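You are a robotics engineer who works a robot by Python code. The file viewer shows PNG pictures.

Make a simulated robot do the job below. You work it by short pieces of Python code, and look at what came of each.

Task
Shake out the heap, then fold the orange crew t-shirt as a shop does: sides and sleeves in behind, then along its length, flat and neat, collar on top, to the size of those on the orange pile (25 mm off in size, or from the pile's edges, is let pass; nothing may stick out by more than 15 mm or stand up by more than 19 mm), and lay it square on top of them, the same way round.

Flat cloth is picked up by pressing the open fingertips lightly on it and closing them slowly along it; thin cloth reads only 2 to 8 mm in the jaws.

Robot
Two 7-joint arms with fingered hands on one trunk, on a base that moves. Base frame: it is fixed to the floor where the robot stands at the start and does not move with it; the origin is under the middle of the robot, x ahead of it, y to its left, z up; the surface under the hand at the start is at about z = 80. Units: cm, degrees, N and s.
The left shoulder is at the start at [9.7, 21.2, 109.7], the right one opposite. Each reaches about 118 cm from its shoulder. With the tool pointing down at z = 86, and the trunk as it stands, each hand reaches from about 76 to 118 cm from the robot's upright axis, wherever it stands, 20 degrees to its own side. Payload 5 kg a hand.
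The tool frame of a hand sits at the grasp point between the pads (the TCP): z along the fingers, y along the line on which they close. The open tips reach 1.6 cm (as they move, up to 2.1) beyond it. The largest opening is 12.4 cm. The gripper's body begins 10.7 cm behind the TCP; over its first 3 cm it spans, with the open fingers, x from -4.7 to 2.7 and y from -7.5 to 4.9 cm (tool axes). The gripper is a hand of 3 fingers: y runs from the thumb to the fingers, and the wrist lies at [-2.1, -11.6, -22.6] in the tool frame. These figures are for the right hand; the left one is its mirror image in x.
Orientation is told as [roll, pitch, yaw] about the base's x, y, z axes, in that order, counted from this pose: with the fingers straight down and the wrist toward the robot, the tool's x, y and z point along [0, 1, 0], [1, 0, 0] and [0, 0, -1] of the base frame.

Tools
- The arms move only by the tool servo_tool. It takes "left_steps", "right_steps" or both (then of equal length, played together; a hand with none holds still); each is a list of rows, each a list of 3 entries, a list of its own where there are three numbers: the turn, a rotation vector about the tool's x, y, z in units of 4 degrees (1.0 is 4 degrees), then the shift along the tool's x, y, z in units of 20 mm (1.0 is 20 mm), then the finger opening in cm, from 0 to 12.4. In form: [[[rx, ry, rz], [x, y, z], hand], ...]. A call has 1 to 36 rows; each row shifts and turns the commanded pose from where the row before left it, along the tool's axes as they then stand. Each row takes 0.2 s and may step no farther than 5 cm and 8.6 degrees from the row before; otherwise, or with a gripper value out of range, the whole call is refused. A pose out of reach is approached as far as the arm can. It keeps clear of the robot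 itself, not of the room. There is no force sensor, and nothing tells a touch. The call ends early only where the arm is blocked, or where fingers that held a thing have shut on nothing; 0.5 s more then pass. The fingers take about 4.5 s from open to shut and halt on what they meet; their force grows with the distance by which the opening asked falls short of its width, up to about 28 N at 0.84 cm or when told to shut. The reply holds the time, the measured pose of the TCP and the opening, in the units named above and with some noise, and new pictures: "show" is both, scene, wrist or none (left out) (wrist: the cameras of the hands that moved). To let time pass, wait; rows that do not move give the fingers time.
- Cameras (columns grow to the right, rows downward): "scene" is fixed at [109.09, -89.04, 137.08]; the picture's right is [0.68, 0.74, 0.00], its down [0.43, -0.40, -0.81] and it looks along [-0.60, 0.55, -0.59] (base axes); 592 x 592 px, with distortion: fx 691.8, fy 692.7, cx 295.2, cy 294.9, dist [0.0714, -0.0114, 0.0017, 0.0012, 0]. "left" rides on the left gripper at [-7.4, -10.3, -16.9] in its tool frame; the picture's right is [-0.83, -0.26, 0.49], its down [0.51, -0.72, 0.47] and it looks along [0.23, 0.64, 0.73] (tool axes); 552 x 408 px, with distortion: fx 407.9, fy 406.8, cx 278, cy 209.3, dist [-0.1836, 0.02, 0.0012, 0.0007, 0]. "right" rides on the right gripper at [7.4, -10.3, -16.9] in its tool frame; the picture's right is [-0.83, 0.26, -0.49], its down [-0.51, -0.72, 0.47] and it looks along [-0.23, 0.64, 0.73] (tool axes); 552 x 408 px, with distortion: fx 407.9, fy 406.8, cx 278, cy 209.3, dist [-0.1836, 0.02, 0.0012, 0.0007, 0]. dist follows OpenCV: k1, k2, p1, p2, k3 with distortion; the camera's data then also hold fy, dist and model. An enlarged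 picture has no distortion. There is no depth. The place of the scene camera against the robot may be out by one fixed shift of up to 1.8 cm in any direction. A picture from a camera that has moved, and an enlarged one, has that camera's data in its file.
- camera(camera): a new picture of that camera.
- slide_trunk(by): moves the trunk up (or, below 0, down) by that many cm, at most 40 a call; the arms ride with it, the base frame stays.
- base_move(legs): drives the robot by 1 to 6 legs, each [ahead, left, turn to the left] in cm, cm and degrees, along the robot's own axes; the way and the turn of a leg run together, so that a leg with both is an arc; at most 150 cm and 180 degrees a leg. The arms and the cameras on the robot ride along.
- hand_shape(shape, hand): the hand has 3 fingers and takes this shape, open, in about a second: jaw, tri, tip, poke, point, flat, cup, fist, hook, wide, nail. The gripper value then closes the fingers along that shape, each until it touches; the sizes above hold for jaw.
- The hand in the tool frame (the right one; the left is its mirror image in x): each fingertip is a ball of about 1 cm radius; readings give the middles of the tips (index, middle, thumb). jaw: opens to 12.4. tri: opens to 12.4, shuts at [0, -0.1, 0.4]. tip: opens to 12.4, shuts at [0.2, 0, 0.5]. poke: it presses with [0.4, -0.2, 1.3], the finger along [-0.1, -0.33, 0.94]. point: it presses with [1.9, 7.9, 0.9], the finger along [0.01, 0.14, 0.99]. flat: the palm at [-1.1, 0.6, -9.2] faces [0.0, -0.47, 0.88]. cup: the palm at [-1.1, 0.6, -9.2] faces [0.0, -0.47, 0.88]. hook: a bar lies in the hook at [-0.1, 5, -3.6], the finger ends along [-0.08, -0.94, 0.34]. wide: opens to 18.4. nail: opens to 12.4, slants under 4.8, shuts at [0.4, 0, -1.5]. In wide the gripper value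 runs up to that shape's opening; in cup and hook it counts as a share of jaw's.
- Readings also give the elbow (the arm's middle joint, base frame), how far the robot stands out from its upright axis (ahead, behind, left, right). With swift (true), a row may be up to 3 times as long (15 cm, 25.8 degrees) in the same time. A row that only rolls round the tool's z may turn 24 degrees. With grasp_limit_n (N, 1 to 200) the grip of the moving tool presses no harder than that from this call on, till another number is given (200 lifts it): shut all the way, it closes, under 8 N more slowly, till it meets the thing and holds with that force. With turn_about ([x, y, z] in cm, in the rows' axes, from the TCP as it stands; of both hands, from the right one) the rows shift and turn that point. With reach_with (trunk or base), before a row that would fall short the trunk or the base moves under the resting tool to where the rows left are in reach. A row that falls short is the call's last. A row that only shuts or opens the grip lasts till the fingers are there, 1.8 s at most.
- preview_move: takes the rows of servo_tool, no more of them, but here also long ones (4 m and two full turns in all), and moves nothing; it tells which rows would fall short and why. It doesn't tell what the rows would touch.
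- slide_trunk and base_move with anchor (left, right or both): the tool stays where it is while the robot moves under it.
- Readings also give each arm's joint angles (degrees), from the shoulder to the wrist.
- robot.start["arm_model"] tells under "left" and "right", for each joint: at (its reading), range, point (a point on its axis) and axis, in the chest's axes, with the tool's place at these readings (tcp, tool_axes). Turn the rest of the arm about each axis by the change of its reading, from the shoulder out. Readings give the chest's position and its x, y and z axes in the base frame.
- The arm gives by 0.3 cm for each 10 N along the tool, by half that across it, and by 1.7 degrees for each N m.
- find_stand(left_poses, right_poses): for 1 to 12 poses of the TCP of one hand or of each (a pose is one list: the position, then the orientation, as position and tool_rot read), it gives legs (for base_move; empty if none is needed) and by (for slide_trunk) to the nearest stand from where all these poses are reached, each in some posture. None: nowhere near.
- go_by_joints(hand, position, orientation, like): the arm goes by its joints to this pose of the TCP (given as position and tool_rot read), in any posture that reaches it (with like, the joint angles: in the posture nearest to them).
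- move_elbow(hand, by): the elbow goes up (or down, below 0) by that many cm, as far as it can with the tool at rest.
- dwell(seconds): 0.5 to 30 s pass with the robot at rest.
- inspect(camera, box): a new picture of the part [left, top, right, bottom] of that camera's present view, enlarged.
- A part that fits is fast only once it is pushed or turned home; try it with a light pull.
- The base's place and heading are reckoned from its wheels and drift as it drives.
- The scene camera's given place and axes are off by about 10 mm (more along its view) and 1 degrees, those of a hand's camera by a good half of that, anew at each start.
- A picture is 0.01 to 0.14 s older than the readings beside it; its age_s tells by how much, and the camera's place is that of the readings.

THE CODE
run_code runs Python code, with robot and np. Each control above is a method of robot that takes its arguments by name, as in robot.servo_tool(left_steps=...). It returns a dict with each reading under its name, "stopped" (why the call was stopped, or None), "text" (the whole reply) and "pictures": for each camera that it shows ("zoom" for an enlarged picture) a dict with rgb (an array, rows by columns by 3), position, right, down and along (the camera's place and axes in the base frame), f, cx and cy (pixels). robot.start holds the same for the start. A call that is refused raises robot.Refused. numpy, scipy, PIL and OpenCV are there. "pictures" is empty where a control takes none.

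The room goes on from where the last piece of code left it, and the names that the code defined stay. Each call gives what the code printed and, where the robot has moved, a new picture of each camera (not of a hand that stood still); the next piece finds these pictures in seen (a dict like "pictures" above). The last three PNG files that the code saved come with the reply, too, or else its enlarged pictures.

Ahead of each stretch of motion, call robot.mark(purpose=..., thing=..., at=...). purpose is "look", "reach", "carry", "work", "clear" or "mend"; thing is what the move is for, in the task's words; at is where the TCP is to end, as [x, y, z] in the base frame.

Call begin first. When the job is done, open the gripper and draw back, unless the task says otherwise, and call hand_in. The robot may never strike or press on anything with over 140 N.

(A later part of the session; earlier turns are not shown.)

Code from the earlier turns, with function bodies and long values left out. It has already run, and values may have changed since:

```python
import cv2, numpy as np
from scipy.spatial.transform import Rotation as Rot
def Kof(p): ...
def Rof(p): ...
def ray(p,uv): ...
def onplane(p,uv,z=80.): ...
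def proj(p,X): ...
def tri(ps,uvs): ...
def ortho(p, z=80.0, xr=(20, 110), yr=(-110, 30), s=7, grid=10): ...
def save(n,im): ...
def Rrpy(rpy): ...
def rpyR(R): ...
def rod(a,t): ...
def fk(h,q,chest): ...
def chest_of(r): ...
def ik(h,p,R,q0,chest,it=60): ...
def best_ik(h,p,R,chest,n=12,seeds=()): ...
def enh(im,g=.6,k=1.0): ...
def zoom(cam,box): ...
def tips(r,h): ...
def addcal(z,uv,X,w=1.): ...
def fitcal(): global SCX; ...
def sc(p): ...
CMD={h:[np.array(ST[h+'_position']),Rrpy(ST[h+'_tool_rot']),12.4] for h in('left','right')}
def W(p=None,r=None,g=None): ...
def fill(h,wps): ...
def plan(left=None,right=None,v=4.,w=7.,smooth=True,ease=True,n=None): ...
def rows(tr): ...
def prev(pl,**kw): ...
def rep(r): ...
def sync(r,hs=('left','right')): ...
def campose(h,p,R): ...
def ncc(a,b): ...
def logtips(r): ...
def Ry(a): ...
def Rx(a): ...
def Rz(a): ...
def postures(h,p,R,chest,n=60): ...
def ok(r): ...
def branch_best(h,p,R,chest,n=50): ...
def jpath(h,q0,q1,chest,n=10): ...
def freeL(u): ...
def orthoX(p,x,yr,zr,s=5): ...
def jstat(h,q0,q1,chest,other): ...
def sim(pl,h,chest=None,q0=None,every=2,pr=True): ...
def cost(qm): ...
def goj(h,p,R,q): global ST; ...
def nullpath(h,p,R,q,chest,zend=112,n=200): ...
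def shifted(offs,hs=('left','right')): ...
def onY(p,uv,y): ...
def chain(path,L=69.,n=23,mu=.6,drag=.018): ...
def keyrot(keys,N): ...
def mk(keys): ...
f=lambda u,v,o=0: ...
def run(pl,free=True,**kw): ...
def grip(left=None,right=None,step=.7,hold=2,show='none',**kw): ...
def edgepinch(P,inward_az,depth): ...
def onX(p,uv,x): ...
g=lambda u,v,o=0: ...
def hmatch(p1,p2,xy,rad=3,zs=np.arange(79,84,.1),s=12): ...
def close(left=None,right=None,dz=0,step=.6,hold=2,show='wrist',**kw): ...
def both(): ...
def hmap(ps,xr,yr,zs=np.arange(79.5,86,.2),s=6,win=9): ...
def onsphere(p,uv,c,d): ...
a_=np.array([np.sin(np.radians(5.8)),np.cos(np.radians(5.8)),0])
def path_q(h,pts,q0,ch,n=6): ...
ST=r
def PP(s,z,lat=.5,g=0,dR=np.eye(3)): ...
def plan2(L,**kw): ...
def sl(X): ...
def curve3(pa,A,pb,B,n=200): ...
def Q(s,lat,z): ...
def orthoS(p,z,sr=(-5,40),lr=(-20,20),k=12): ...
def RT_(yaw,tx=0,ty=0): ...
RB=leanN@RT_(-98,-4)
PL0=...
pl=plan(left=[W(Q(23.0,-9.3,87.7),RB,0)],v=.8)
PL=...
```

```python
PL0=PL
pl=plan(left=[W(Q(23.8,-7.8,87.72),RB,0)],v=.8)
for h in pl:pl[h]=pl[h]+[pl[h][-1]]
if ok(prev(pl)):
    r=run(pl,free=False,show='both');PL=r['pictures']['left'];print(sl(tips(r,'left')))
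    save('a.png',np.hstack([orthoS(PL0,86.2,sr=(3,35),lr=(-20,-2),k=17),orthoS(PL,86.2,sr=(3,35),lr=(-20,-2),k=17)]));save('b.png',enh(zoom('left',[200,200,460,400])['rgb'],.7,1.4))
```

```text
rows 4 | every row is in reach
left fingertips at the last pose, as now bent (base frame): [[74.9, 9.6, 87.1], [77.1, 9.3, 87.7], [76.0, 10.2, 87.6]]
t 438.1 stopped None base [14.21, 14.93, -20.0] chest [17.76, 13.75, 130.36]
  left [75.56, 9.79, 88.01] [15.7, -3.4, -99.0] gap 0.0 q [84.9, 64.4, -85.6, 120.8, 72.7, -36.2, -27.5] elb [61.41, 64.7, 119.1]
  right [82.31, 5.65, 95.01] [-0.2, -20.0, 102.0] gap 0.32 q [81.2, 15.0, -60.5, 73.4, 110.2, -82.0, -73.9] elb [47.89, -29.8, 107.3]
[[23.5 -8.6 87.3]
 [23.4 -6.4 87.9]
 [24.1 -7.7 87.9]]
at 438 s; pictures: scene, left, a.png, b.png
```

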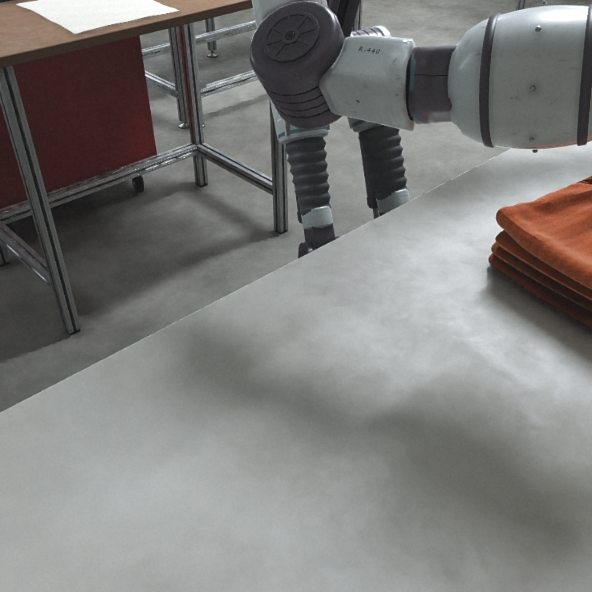

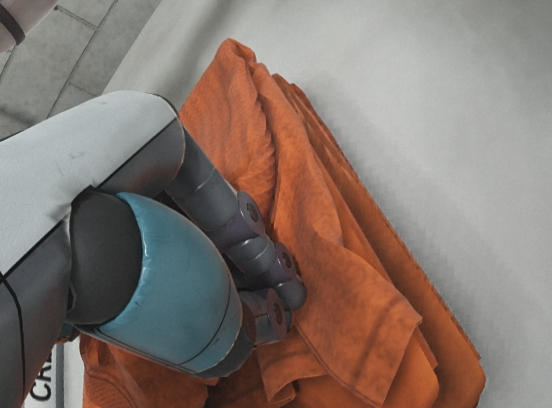

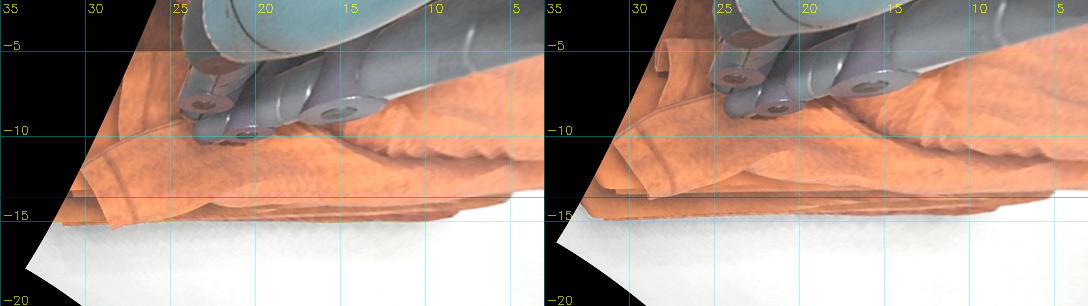

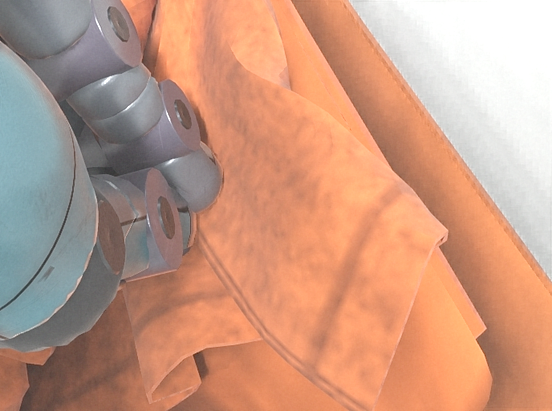

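```python
robot.mark(purpose='mend',thing='near shoulder of the folded orange t-shirt (lay it back)',at=list(Q(30.3,-10.5,87.9).round(1)))
pl=plan(left=[W(Q(24.6,-8.6,92),RB,0),W(Q(38,-9,96),RT_(-95),0),W(Q(49,2,97.5),RT_(-92),0)],v=3)
if ok(prev(pl)):
    r=run(pl,free=True,quiet=True)
    pl=plan(right=[W(Q(24,-4.5,96),RT_(106,-12),0),W(Q(28.6,-9.2,92),RT_(111,-3),0),W(Q(30.4,-10.6,88.3),RT_(112,3),0)],v=2,w=5)
    sim(pl,'right',chest_of(ST),every=3)
    if ok(prev(pl)):
        r=run(pl,free=False,show='both');PL=robot.camera(camera='left')['pictures']['left'];PR=r['pictures']['right']
        save('a.png',np.hstack([enh(zoom('right',[130,200,390,400])['rgb'],.7,1.4),enh(zoom('left',[300,50,500,220])['rgb'],.7,1.2)]))
```

```text
rows 13 | every row is in reach
left fingertips at the last pose, as now bent (base frame): [[87.1, 33.7, 97.1], [89.4, 33.6, 97.1], [88.2, 34.3, 97.4]]
0 [82.  6. 95.] [ 82.  15. -61.  73. 111. -82. -74.] e 0.0 elb [ 48. -30. 108.]
3 [79.  9. 96.] [ 84.  15. -65.  81. 106. -81. -68.] e 0.0 elb [ 49. -30. 109.]
6 [76. 13. 94.] [ 84.  13. -71.  86. 100. -80. -63.] e 0.0 elb [ 50. -28. 109.]
9 [74. 16. 89.] [ 84.  10. -76.  88.  93. -78. -60.] e 0.0 elb [ 51. -26. 108.]
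10 [74. 17. 88.] [ 84.  10. -77.  88.  92. -78. -60.] e 0.0 elb [ 51. -26. 108.]
rows 10 | every row is in reach
right fingertips at the last pose, as now bent (base frame): [[72.3, 17.3, 87.7], [74.7, 18.0, 87.9], [73.6, 15.8, 88.1]]
t 443.8 stopped None base [14.21, 14.93, -20.0] chest [17.85, 13.76, 130.3]
  left [88.02, 33.87, 97.56] [0.0, -0.2, -92.1] gap 0.0 q [92.9, 77.5, -79.3, 98.5, 117.1, -61.7, -61.2] elb [55.21, 71.59, 125.8]
  right [73.59, 16.64, 88.28] [-0.1, 2.8, 112.0] gap 0.14 q [84.3, 9.8, -77.1, 88.3, 91.8, -78.1, -59.9] elb [50.8, -25.91, 108.31]
at 444 s; pictures: scene, right, left, a.png
```

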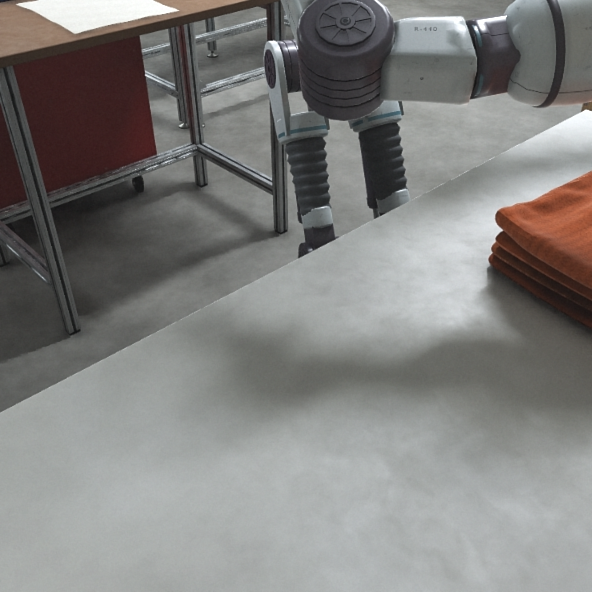

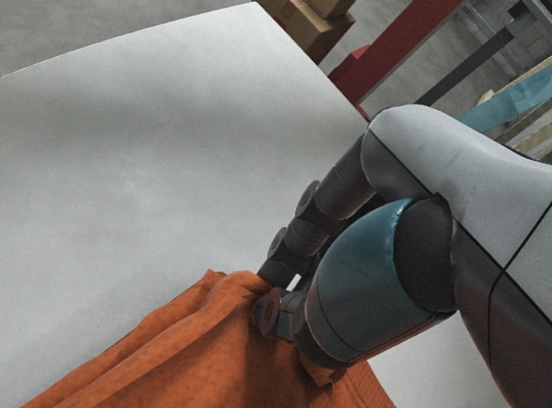

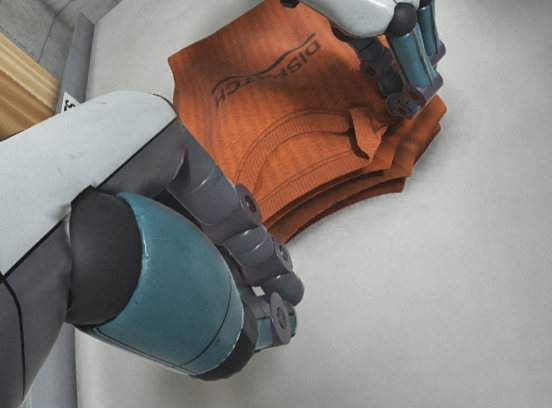

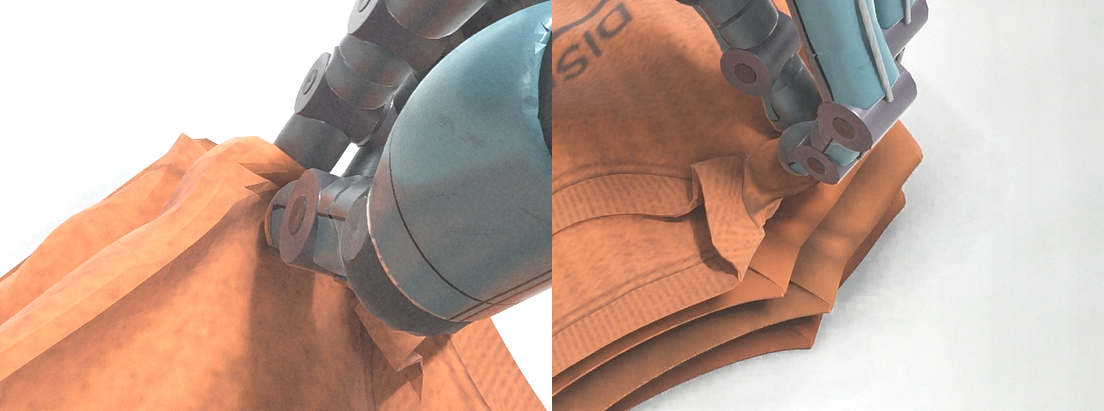

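```python
RA=RT_(112,3)
pl=plan(right=[W(Q(31.1,-10.8,87.85),RA,0)],v=.6)
r=run(pl,free=False,quiet=True)
pl={'right':[(Q(31.1+ds,-10.8-ds*.4,87.85),RA,g) for ds,g in[(0,0),(.15,.7),(.3,1.4),(.45,2.1),(.6,2.8),(.6,2.8),(.6,2.8)]]}
r=run(pl,free=False,quiet=True)
robot.mark(purpose='mend',thing='far shoulder of the folded orange t-shirt (lift it to reach the flap under it)',at=list(Q(30.6,11,87.8).round(1)))
pl=plan(right=[W(Q(31.7,-11,92),RA,2.8),W(Q(24,-4,100),RT_(75,0),3.2)],v=2.8)
sim(pl,'right',chest_of(ST),every=30)
if ok(prev(pl)):
    r=run(pl,show='both');PL=robot.camera(camera='left')['pictures']['left'];PR=r['pictures']['right']
    save('a.png',np.hstack([orthoS(PR,86.3),orthoS(PL,86.3)]));save('b.png',enh(zoom('left',[260,50,480,230])['rgb'],.7,1.2))
```

```text
0 [73. 18. 88.] [ 84.   9. -78.  88.  91. -78. -59.] e 0.0 elb [ 51. -25. 108.]
8 [ 79.  10. 100.] [ 89.  19. -69.  96.  85. -71. -25.] e 0.0 elb [ 49. -33. 113.]
rows 8 | every row is in reach
right fingertips at the last pose, as now bent (base frame): [[79.3, 12.1, 99.5], [81.7, 11.5, 99.5], [78.9, 7.2, 99.7]]
t 448.4 stopped None base [14.21, 14.94, -20.0] chest [17.86, 13.79, 130.27]
  left [88.03, 33.93, 97.58] [0.1, -0.2, -92.1] gap 0.0 q [93.0, 77.6, -79.3, 98.5, 117.1, -61.7, -61.2] elb [55.21, 71.59, 125.8]
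  right [79.54, 9.62, 99.96] [-0.1, 0.0, 75.2] gap 3.17 q [88.9, 18.9, -69.2, 96.2, 84.8, -70.6, -25.4] elb [48.61, -33.2, 112.81]
at 448 s; pictures: scene, right, a.png, b.png
```

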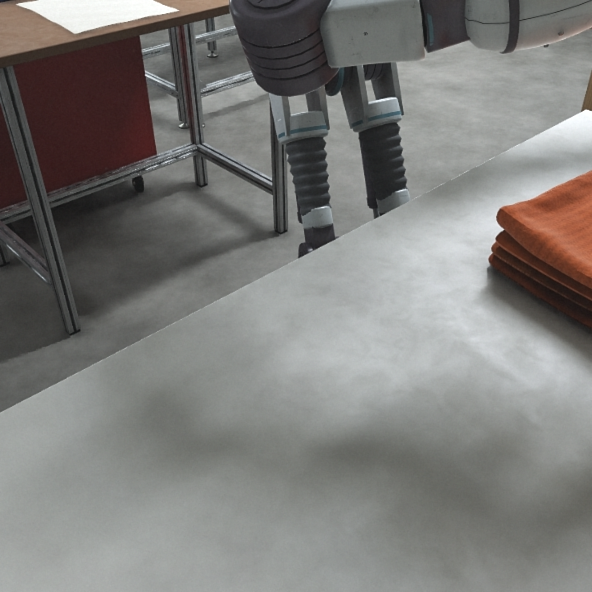

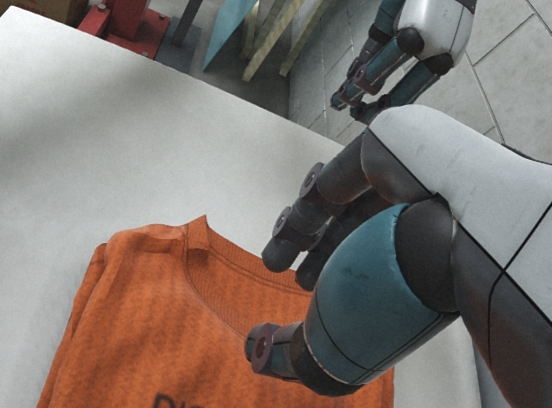

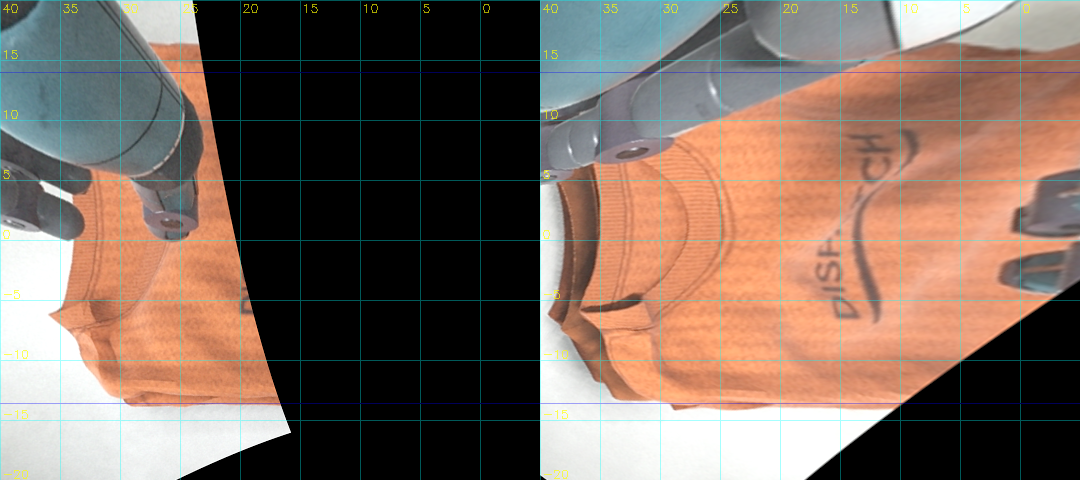

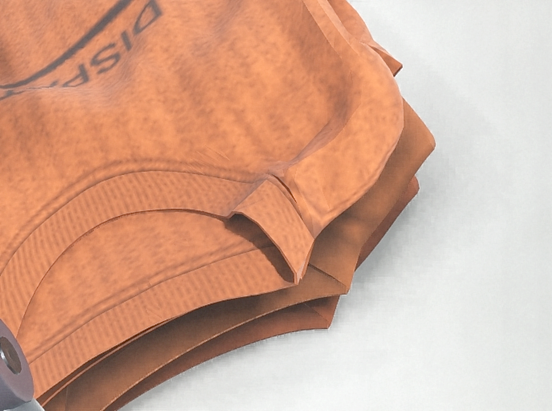

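```python
PLg=PL;PRg=PR
RA=RT_(57,4)
pl=plan(right=[W(Q(30.5,10.8,92.5),RA,3.2)],left=[W(Q(48,21,99),RT_(-98),0)],v=3)
sim(pl,'right',chest_of(ST),every=30);sim(pl,'left',chest_of(ST),every=30)
if ok(prev(pl)):
    r=run(pl,show='both');PL=r['pictures']['left'];PR=r['pictures']['right'];print(sl(tips(r,'right')))
    save('a.png',np.hstack([orthoS(PR,86.5),orthoS(PL,86.5)]))
```

```text
0 [ 80.  10. 100.] [ 89.  19. -69.  96.  85. -71. -25.] e 0.0 elb [ 49. -33. 113.]
7 [95. 15. 92.] [ 91.   2. -73.  66.  75. -64. -19.] e 0.0 elb [ 55. -21. 113.]
0 [88. 34. 98.] [ 93.  77. -79.  98. 117. -62. -61.] e 0.0 elb [ 55.  72. 126.]
7 [107.  31.  99.] [ 99.  53. -78.  56. 119. -79. -79.] e 0.0 elb [ 69.  56. 124.]
rows 7 | every row is in reach
left fingertips at the last pose, as now bent (base frame): [[105.8, 30.6, 98.5], [108.3, 30.2, 98.6], [107.0, 31.8, 98.7]]
right fingertips at the last pose, as now bent (base frame): [[95.5, 17.0, 91.8], [97.6, 15.8, 91.8], [93.4, 12.3, 92.4]]
t 450.4 stopped None base [14.2, 14.93, -20.0] chest [17.79, 13.75, 130.29]
  left [106.66, 30.95, 99.12] [-0.3, 0.2, -97.8] gap 0.0 q [98.8, 52.8, -76.4, 56.5, 117.8, -79.9, -78.4] elb [68.52, 56.1, 123.31]
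  right [94.83, 14.48, 92.51] [0.1, 4.3, 56.8] gap 3.17 q [90.8, 2.0, -73.3, 66.1, 74.8, -64.1, -19.1] elb [55.32, -20.61, 113.39]
[[33.  11.1 91.9]
 [32.  13.4 91.9]
 [28.1  9.5 92.5]]
at 450 s; pictures: scene, right, left, a.png
```

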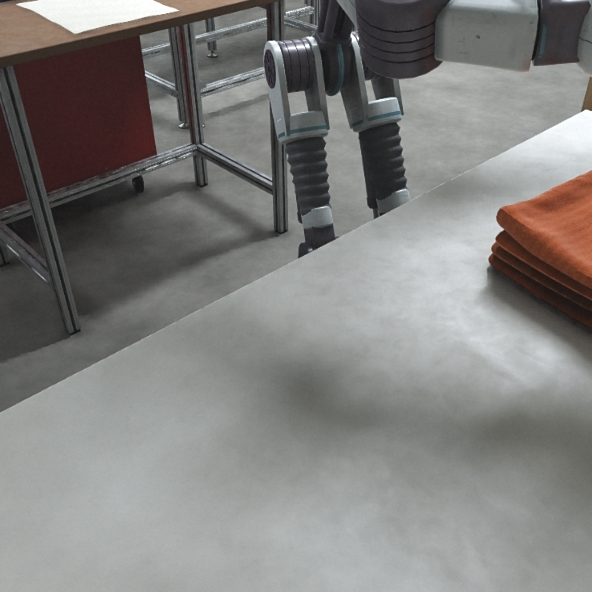

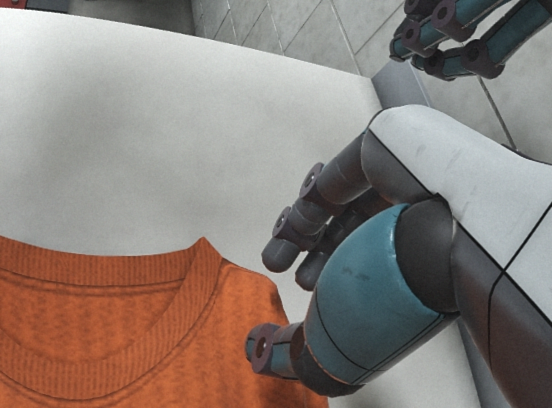

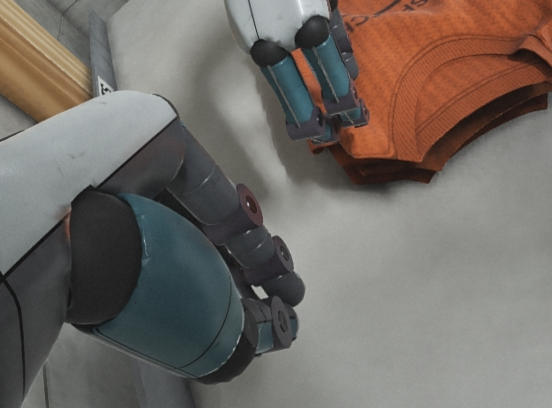

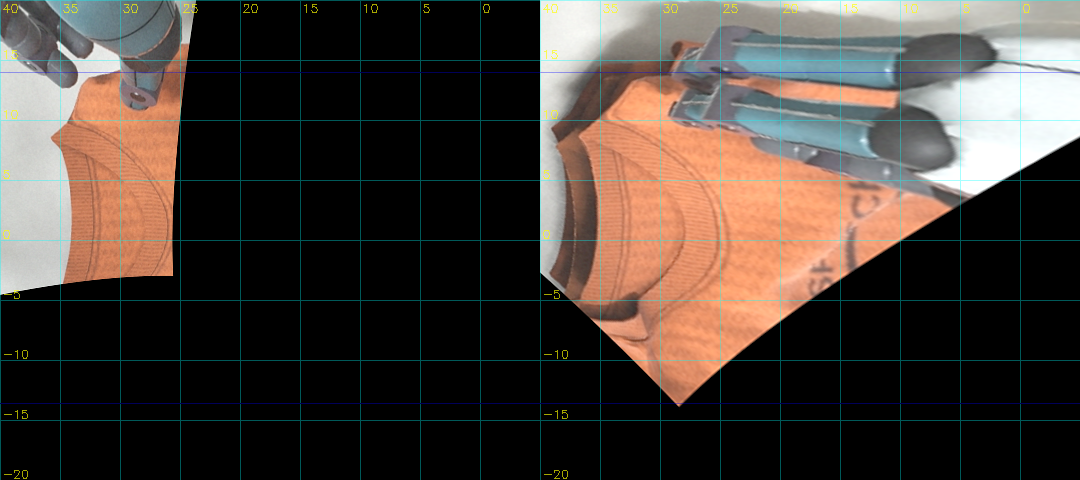

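```python
RA=RT_(69,4)
pl=plan(right=[W(Q(30.5,10.5,89.5),RA,3.2),W(Q(30.5,10.5,87.45),RA,3.2)],v=1.3,w=5)
for h in pl:pl[h]=pl[h]+[pl[h][-1]]*2
r=run(pl,free=False,show='wrist');print(sl(tips(r,'right')))
save('a.png',np.hstack([enh(zoom('right',[130,200,390,400])['rgb'],.7,1.4),enh(zoom('left',[290,70,450,200])['rgb'],.7,1.4)]))
```

```text
t 451.9 stopped None base [14.21, 14.94, -20.0] chest [17.82, 13.75, 130.29]
  left [106.73, 30.97, 99.03] [-0.2, 0.2, -97.8] gap 0.0 q [98.8, 52.8, -76.4, 56.4, 117.7, -79.9, -78.5] elb [68.5, 55.99, 123.3]
  right [94.61, 14.63, 87.57] [0.0, 3.8, 69.1] gap 3.2 q [87.8, -0.5, -72.2, 59.0, 80.2, -64.8, -38.2] elb [55.12, -18.41, 111.1]
[[33.2 10.3 86.9]
 [32.6 12.7 87. ]
 [28.   9.8 87.5]]
at 452 s; pictures: scene, right, a.png
```

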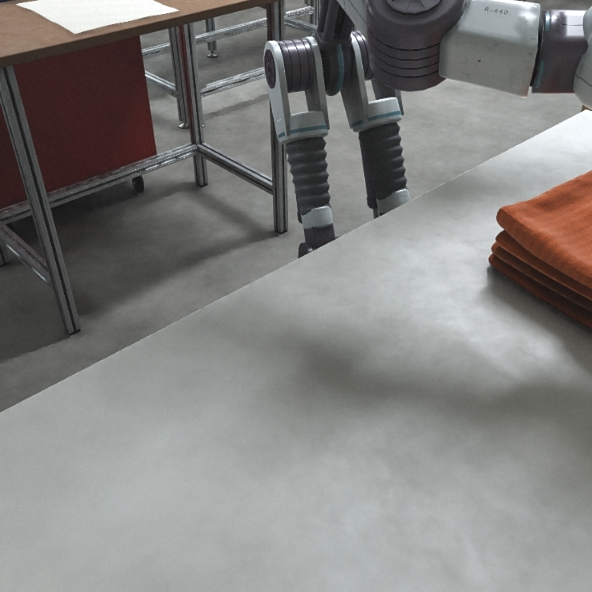

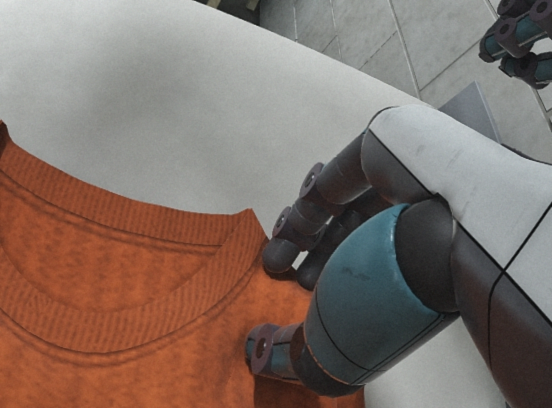

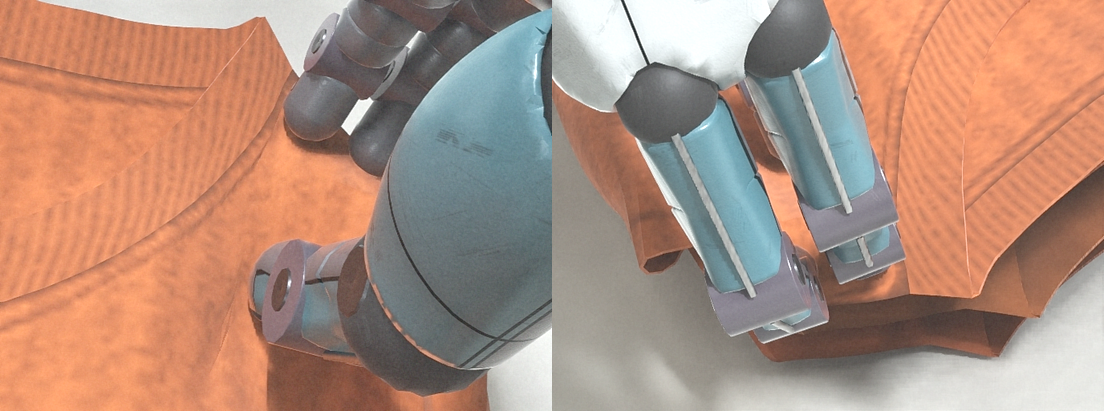

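```python
pl={'right':[(CMD['right'][0]+np.array([0,0,dz]),RA,g) for dz,g in[(0,3.2),(-.05,2.8),(-.05,2.3),(0,1.8),(.05,1.2),(.1,.6),(.15,0),(.15,0),(.15,0)]]}
r=run(pl,free=False,quiet=True);print(r['right_finger_gap'],r['right_position'])
RA2=RT_(67,-3)
pl=plan(right=[W(Q(28.7,9.0,91.8),RA2,0)],v=1.6,w=5)
for h in pl:pl[h]=pl[h]+[pl[h][-1]]
r=run(pl,free=False,show='wrist')
save('a.png',np.hstack([enh(zoom('right',[130,200,390,400])['rgb'],.7,1.4),enh(zoom('left',[290,60,470,200])['rgb'],.7,1.4)]))
```

```text
0.61 [94.65, 14.61, 87.63]
t 455.7 stopped None base [14.21, 14.94, -20.0] chest [17.86, 13.8, 130.28]
  left [106.77, 30.98, 99.0] [-0.2, 0.2, -97.8] gap 0.0 q [98.8, 52.8, -76.4, 56.4, 117.7, -79.9, -78.4] elb [68.5, 56.1, 123.3]
  right [92.99, 12.96, 91.76] [-0.1, -3.2, 67.0] gap 0.25 q [86.6, 6.4, -69.3, 70.0, 81.7, -62.1, -34.2] elb [52.91, -23.71, 110.4]
at 456 s; pictures: scene, right, a.png
```

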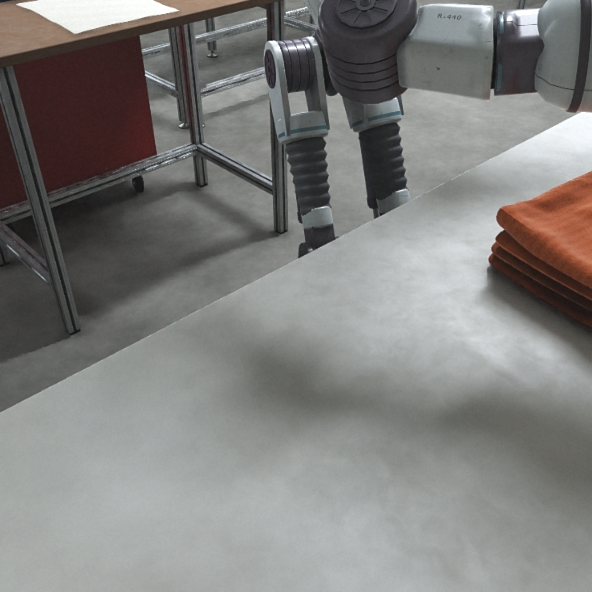

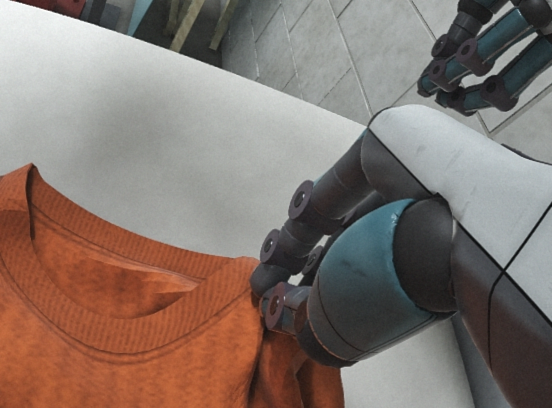

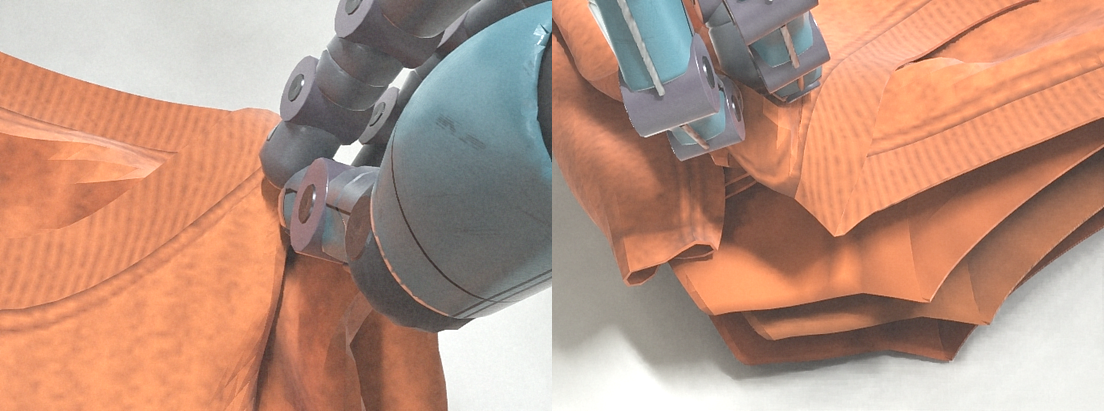

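```python
RA3=RT_(62,-24)
leanF=Rot.from_rotvec(np.radians(13)*a_).as_matrix()
RB=leanF@RT_(-98,-4)
robot.mark(purpose='mend',thing='far flap of the folded orange t-shirt (draw it in)',at=list(Q(25.5,11.8,87.9).round(1)))
pl=plan(right=[W(Q(25.3,5.3,95.3),RT_(64,-14),0),W(Q(22.3,2.6,95),RA3,0)],left=[W(Q(40,17,96),RB,0),W(Q(32,15,93.5),RB,0)],v=2.2,w=5)
sim(pl,'left',chest_of(ST),every=30);sim(pl,'right',chest_of(ST),every=30)
if ok(prev(pl)):
    r=run(pl,free=False,show='both');PR=r['pictures']['right'];PL=r['pictures']['left'];print(sl(tips(r,'left')))
    save('a.png',orthoS(PL,86.2,sr=(5,38),lr=(-2,20),k=20))
```

```text
0 [107.  31.  99.] [ 99.  53. -76.  57. 118. -80. -78.] e 0.0 elb [ 68.  56. 123.]
9 [99. 16. 94.] [ 94.  45. -78.  62. 122. -76. -65.] e 0.0 elb [ 70.  51. 119.]
0 [93. 13. 92.] [ 87.   6. -69.  70.  82. -62. -34.] e 0.0 elb [ 53. -24. 110.]
9 [86.  7. 95.] [ 74.  23. -60.  92.  86. -49. -35.] e 0.0 elb [ 41. -34. 103.]
rows 9 | every row is in reach
left fingertips at the last pose, as now bent (base frame): [[98.2, 15.2, 93.1], [100.7, 14.9, 92.6], [99.4, 16.5, 92.9]]
right fingertips at the last pose, as now bent (base frame): [[85.4, 8.3, 94.9], [87.7, 7.2, 94.9], [85.8, 6.9, 94.6]]
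t 458.1 stopped None base [14.21, 14.94, -20.0] chest [17.84, 13.81, 130.31]
  left [99.31, 15.69, 93.32] [-12.5, -4.3, -97.4] gap 0.0 q [94.4, 45.3, -78.4, 61.7, 122.8, -75.9, -65.8] elb [70.42, 50.7, 119.49]
  right [85.96, 7.18, 94.89] [0.0, -24.2, 61.8] gap 0.07 q [73.9, 23.1, -59.7, 92.3, 86.3, -48.2, -35.1] elb [41.4, -34.42, 103.31]
[[31.5 14.1 93.1]
 [31.5 16.5 92.6]
 [33.  15.1 92.9]]
at 458 s; pictures: scene, right, left, a.png
```

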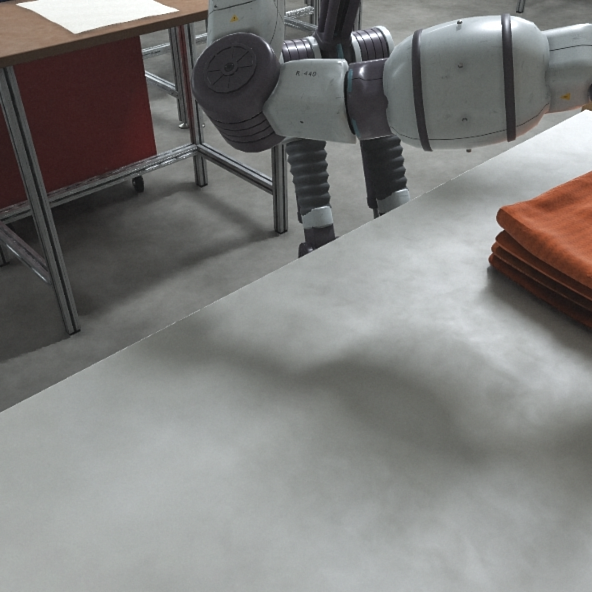

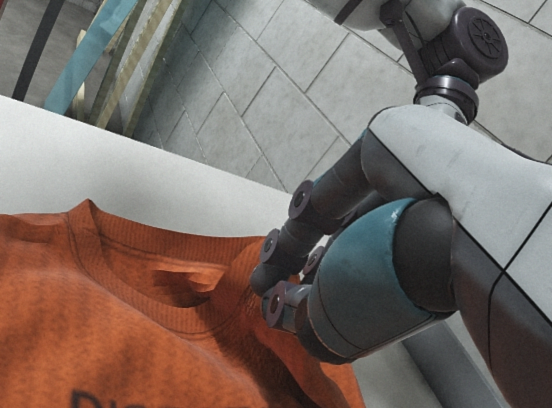

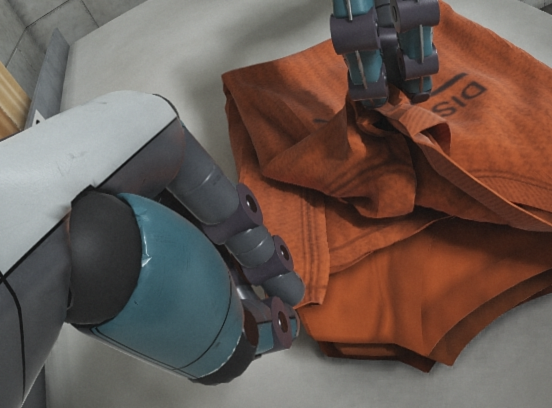

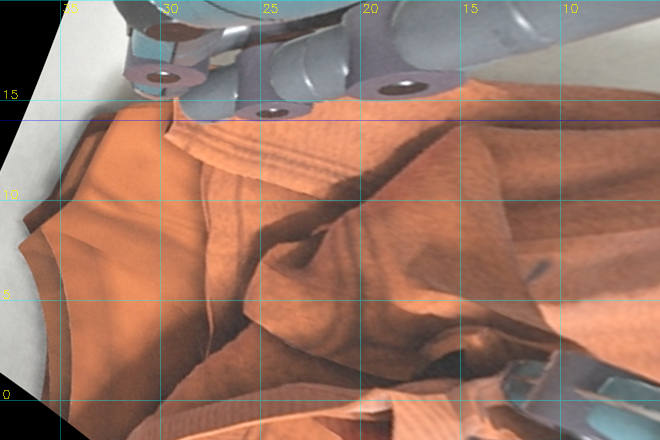

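```python
pl=plan(left=[W(Q(25.6,12.2,90.3),RB,0),W(Q(24.8,11.8,87.75),RB,0)],v=2)
for h in pl:pl[h]=pl[h]+[pl[h][-1]]
if ok(prev(pl)):
    r=run(pl,free=False,show='wrist');PL0=r['pictures']['left'];print(sl(tips(r,'left')),pl['left'][-1][0])
    dz=r['left_position'][2]-87.75;print('give',dz)
    if 0.1<dz<0.45:
        pl=plan(left=[W(Q(25.1,9.3,87.78),RB,0)],v=.8)
        for h in pl:pl[h]=pl[h]+[pl[h][-1]]
        r=run(pl,free=False,show='wrist');PL=r['pictures']['left'];print(sl(tips(r,'left')))
    else:PL=PL0
    save('a.png',np.hstack([orthoS(PL0,86.2,sr=(3,35),lr=(2,20),k=17),orthoS(PL,86.2,sr=(3,35),lr=(2,20),k=17)]))
```

```text
rows 8 | every row is in reach
left fingertips at the last pose, as now bent (base frame): [[94.3, 8.3, 87.3], [96.8, 8.1, 86.8], [95.5, 9.7, 87.2]]
t 460.3 stopped None base [14.21, 14.93, -20.0] chest [17.71, 13.74, 130.34]
  left [95.34, 8.58, 88.06] [-12.3, -4.6, -97.5] gap 0.0 q [90.5, 42.3, -79.2, 66.6, 120.2, -68.0, -62.0] elb [70.4, 48.48, 116.59]
  right [85.85, 7.19, 94.87] [0.0, -24.2, 61.8] gap 0.07 q [73.8, 23.1, -59.8, 92.2, 86.4, -48.2, -35.1] elb [41.4, -34.42, 103.31]
[[24.2 10.9 87.8]
 [24.6 13.4 87.5]
 [25.1 11.9 87.7]] [95.29578853  8.78057727 87.75      ]
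give 0.3100000000000023
t 461.5 stopped None base [14.21, 14.94, -20.0] chest [17.79, 13.78, 130.37]
  left [93.18, 9.26, 87.97] [-12.0, -4.5, -97.4] gap 0.0 q [90.1, 45.3, -80.2, 72.4, 119.9, -65.4, -60.0] elb [69.5, 50.91, 116.9]
  right [85.89, 7.2, 94.9] [0.0, -24.2, 61.8] gap 0.07 q [73.8, 23.1, -59.8, 92.2, 86.4, -48.2, -35.1] elb [41.41, -34.31, 103.3]
[[24.7  8.7 87.7]
 [25.1 11.1 87.5]
 [25.6  9.6 87.7]]
at 462 s; pictures: scene, left, a.png
```

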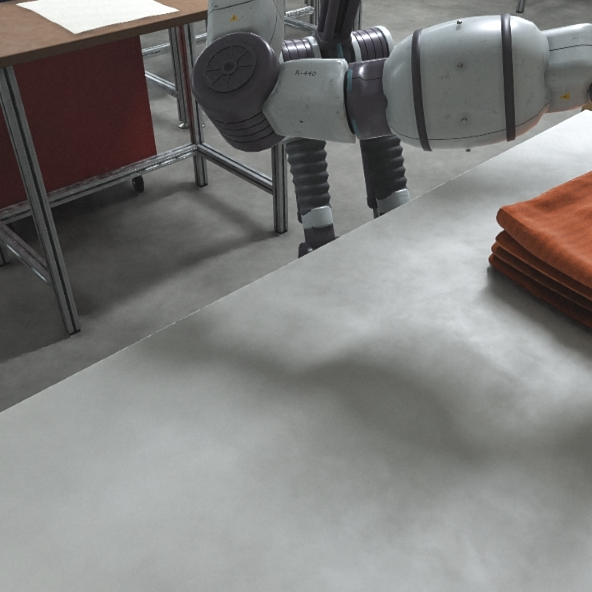

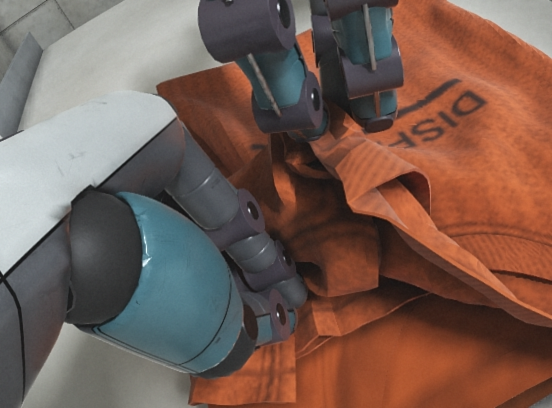

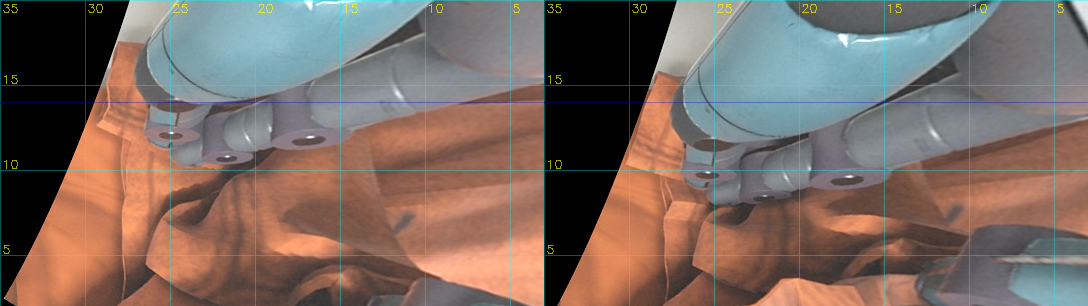

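```python
pl=plan(left=[W(Q(25.3,8.1,87.8),RB,0)],v=.6)
for h in pl:pl[h]=pl[h]+[pl[h][-1]]
if ok(prev(pl)):
    r=run(pl,free=False,quiet=True)
    pl=plan(left=[W(Q(25.8,9.0,91.5),RB,0),W(Q(36,21,97),RT_(-98),0)],v=3)
    if ok(prev(pl)):
        r=run(pl,show='both');PL=r['pictures']['left']
        save('a.png',orthoS(PL,86.2,sr=(-3,38),lr=(-2,20),k=18))
```

```text
rows 4 | every row is in reach
left fingertips at the last pose, as now bent (base frame): [[90.7, 9.4, 87.3], [93.2, 9.6, 87.0], [91.8, 10.3, 87.3]]
rows 9 | every row is in reach
left fingertips at the last pose, as now bent (base frame): [[104.7, 18.8, 96.4], [107.2, 18.9, 96.7], [105.8, 19.6, 96.7]]
t 464.8 stopped None base [14.21, 14.94, -20.0] chest [17.84, 13.77, 130.3]
  left [105.64, 19.02, 96.85] [0.2, -0.1, -98.2] gap 0.0 q [98.0, 46.6, -77.5, 60.5, 115.4, -73.0, -71.1] elb [70.5, 51.41, 121.89]
  right [85.92, 7.21, 94.92] [0.0, -24.1, 61.8] gap 0.07 q [73.9, 23.1, -59.8, 92.3, 86.3, -48.2, -35.0] elb [41.4, -34.4, 103.3]
at 465 s; pictures: scene, left, a.png
```

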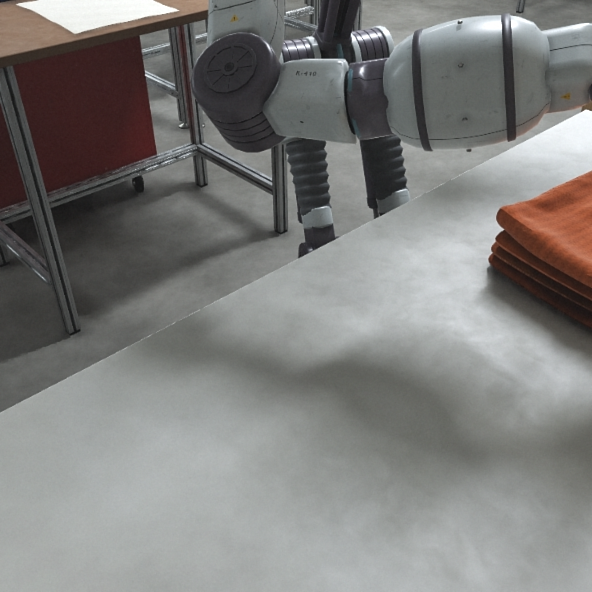

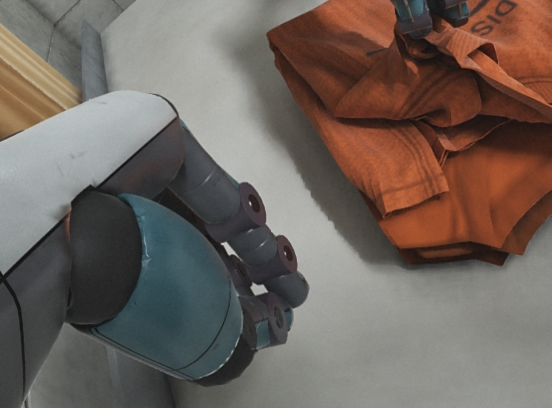

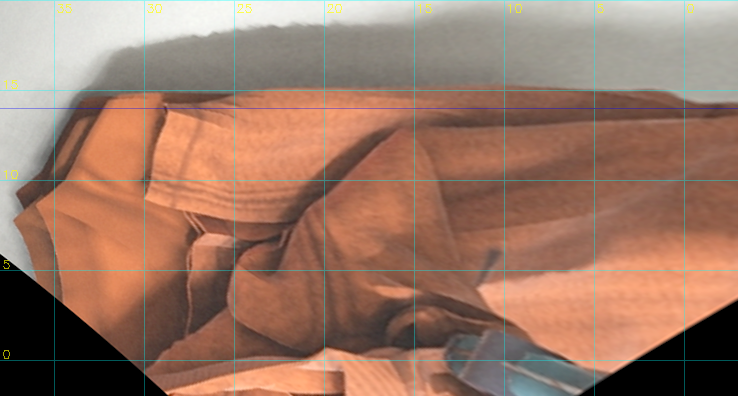

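```python
robot.mark(purpose='mend',thing='far shoulder of the folded orange t-shirt (lay it back)',at=list(Q(31.3,11.3,87.9).round(1)))
RA=RT_(69,3)
pl=plan(right=[W(Q(25.5,5.6,95.5),RT_(64,-14),0),W(Q(29.4,9.9,92),RT_(67,-3),0),W(Q(31.2,11.4,88.3),RA,0)],left=[W(Q(44,23,99),RT_(-98),0)]*3,v=2,w=5)
if ok(prev(pl)):
    r=run(pl,free=False,show='both');PL=r['pictures']['left'];PR=r['pictures']['right']
    save('a.png',np.hstack([enh(zoom('right',[130,200,390,400])['rgb'],.7,1.4),enh(zoom('left',[280,40,520,220])['rgb'],.7,1.3)]))
```

```text
rows 14 | every row is in reach
left fingertips at the last pose, as now bent (base frame): [[107.3, 26.5, 98.6], [109.9, 26.2, 98.6], [108.7, 27.2, 98.9]]
right fingertips at the last pose, as now bent (base frame): [[94.9, 16.1, 87.8], [97.5, 15.3, 87.9], [95.5, 14.9, 88.2]]
t 468.1 stopped None base [14.21, 14.93, -20.0] chest [17.8, 13.76, 130.37]
  left [108.38, 26.73, 99.05] [0.3, 0.1, -98.2] gap 0.0 q [99.4, 48.0, -76.1, 52.5, 116.7, -79.5, -78.3] elb [70.19, 52.51, 123.11]
  right [95.57, 15.22, 88.31] [-0.2, 2.5, 68.9] gap 0.07 q [88.2, -1.4, -71.9, 57.3, 81.3, -63.9, -39.3] elb [55.42, -17.7, 111.7]
at 468 s; pictures: scene, right, left, a.png
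```

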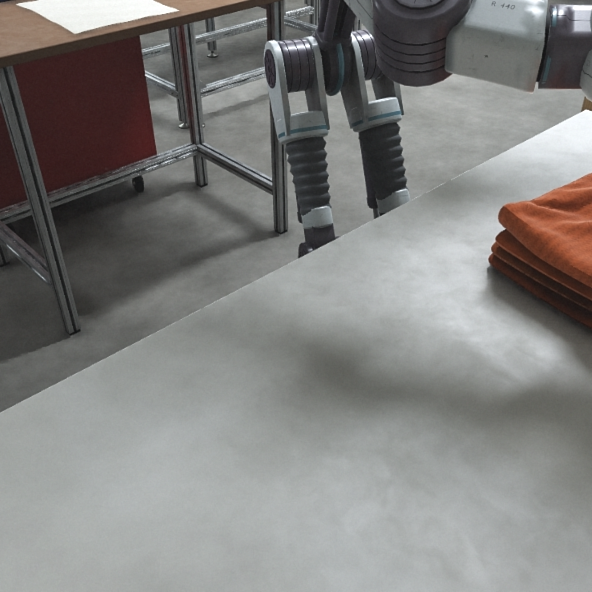

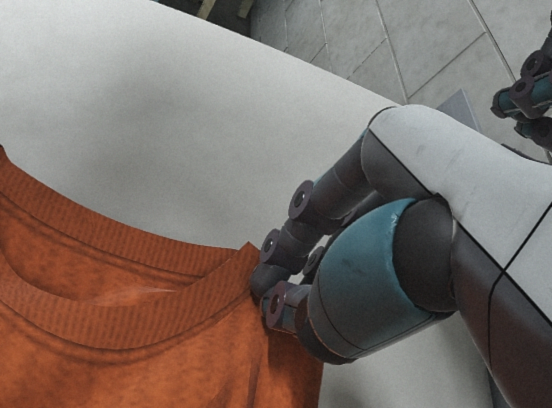

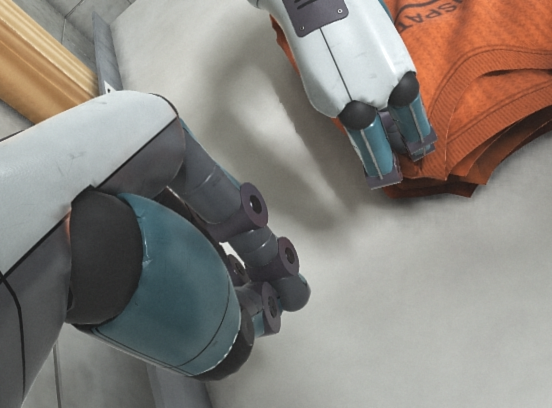

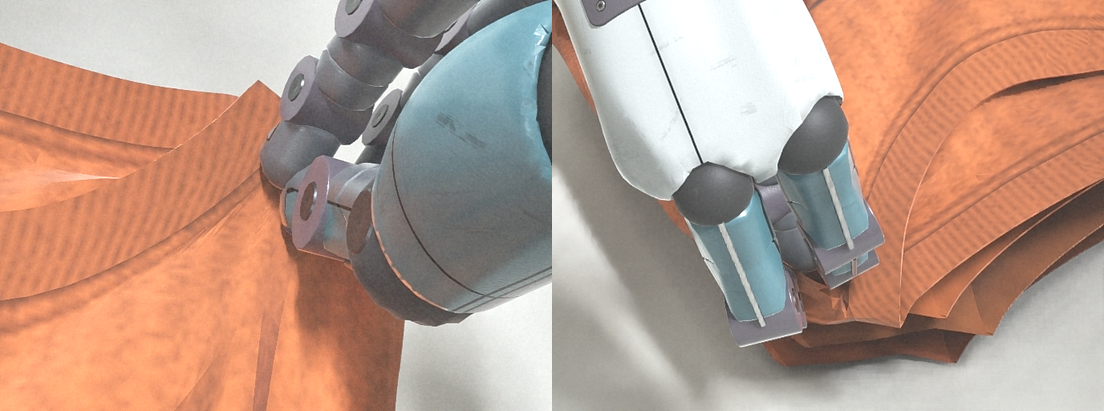

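```python
pl={'right':[tuple(CMD['right'])]+[(Q(31.1+ds,11.2+ds*.3,87.8),RA,g) for ds,g in[(0,0),(.1,.7),(.2,1.4),(.3,2.1),(.4,2.8),(.4,2.8),(.4,2.8)]]}
r=run(pl,free=False,quiet=True)
robot.mark(purpose='clear',thing='folded orange t-shirt',at=[64,-12,101])
pl=plan(right=[W(Q(31.5,11.3,92),RA,2.8),W(Q(18,-4,100),RT_(45),1),W([64,-14,101],RT_(25),0)],v=3.5)
if ok(prev(pl)):
    r=run(pl,show='both');PL=robot.camera(camera='left')['pictures']['left'];PR=r['pictures']['right'];PS=sc(r['pictures']['scene'])
    save('a.png',np.hstack([orthoS(PR,87.3),orthoS(PL,87.3)]));save('b.png',enh(PL['rgb'],.8,1.3))
```

```text
rows 17 | every row is in reach
right fingertips at the last pose, as now bent (base frame): [[66.1, -12.2, 100.3], [66.7, -14.4, 100.3], [61.7, -15.1, 100.4]]
t 473.9 stopped None base [14.21, 14.94, -20.0] chest [17.84, 13.78, 130.36]
  left [108.4, 26.76, 99.0] [0.3, 0.0, -98.2] gap 0.14 q [100.3, 48.2, -78.1, 52.6, 118.0, -78.9, -78.6] elb [70.3, 52.59, 123.52]
  right [64.02, -14.0, 100.77] [0.2, -0.5, 24.9] gap 0.0 q [82.4, 57.4, -65.9, 131.0, 61.8, -64.9, 26.7] elb [23.0, -51.79, 116.98]
at 474 s; pictures: scene, right, a.png, b.png
```

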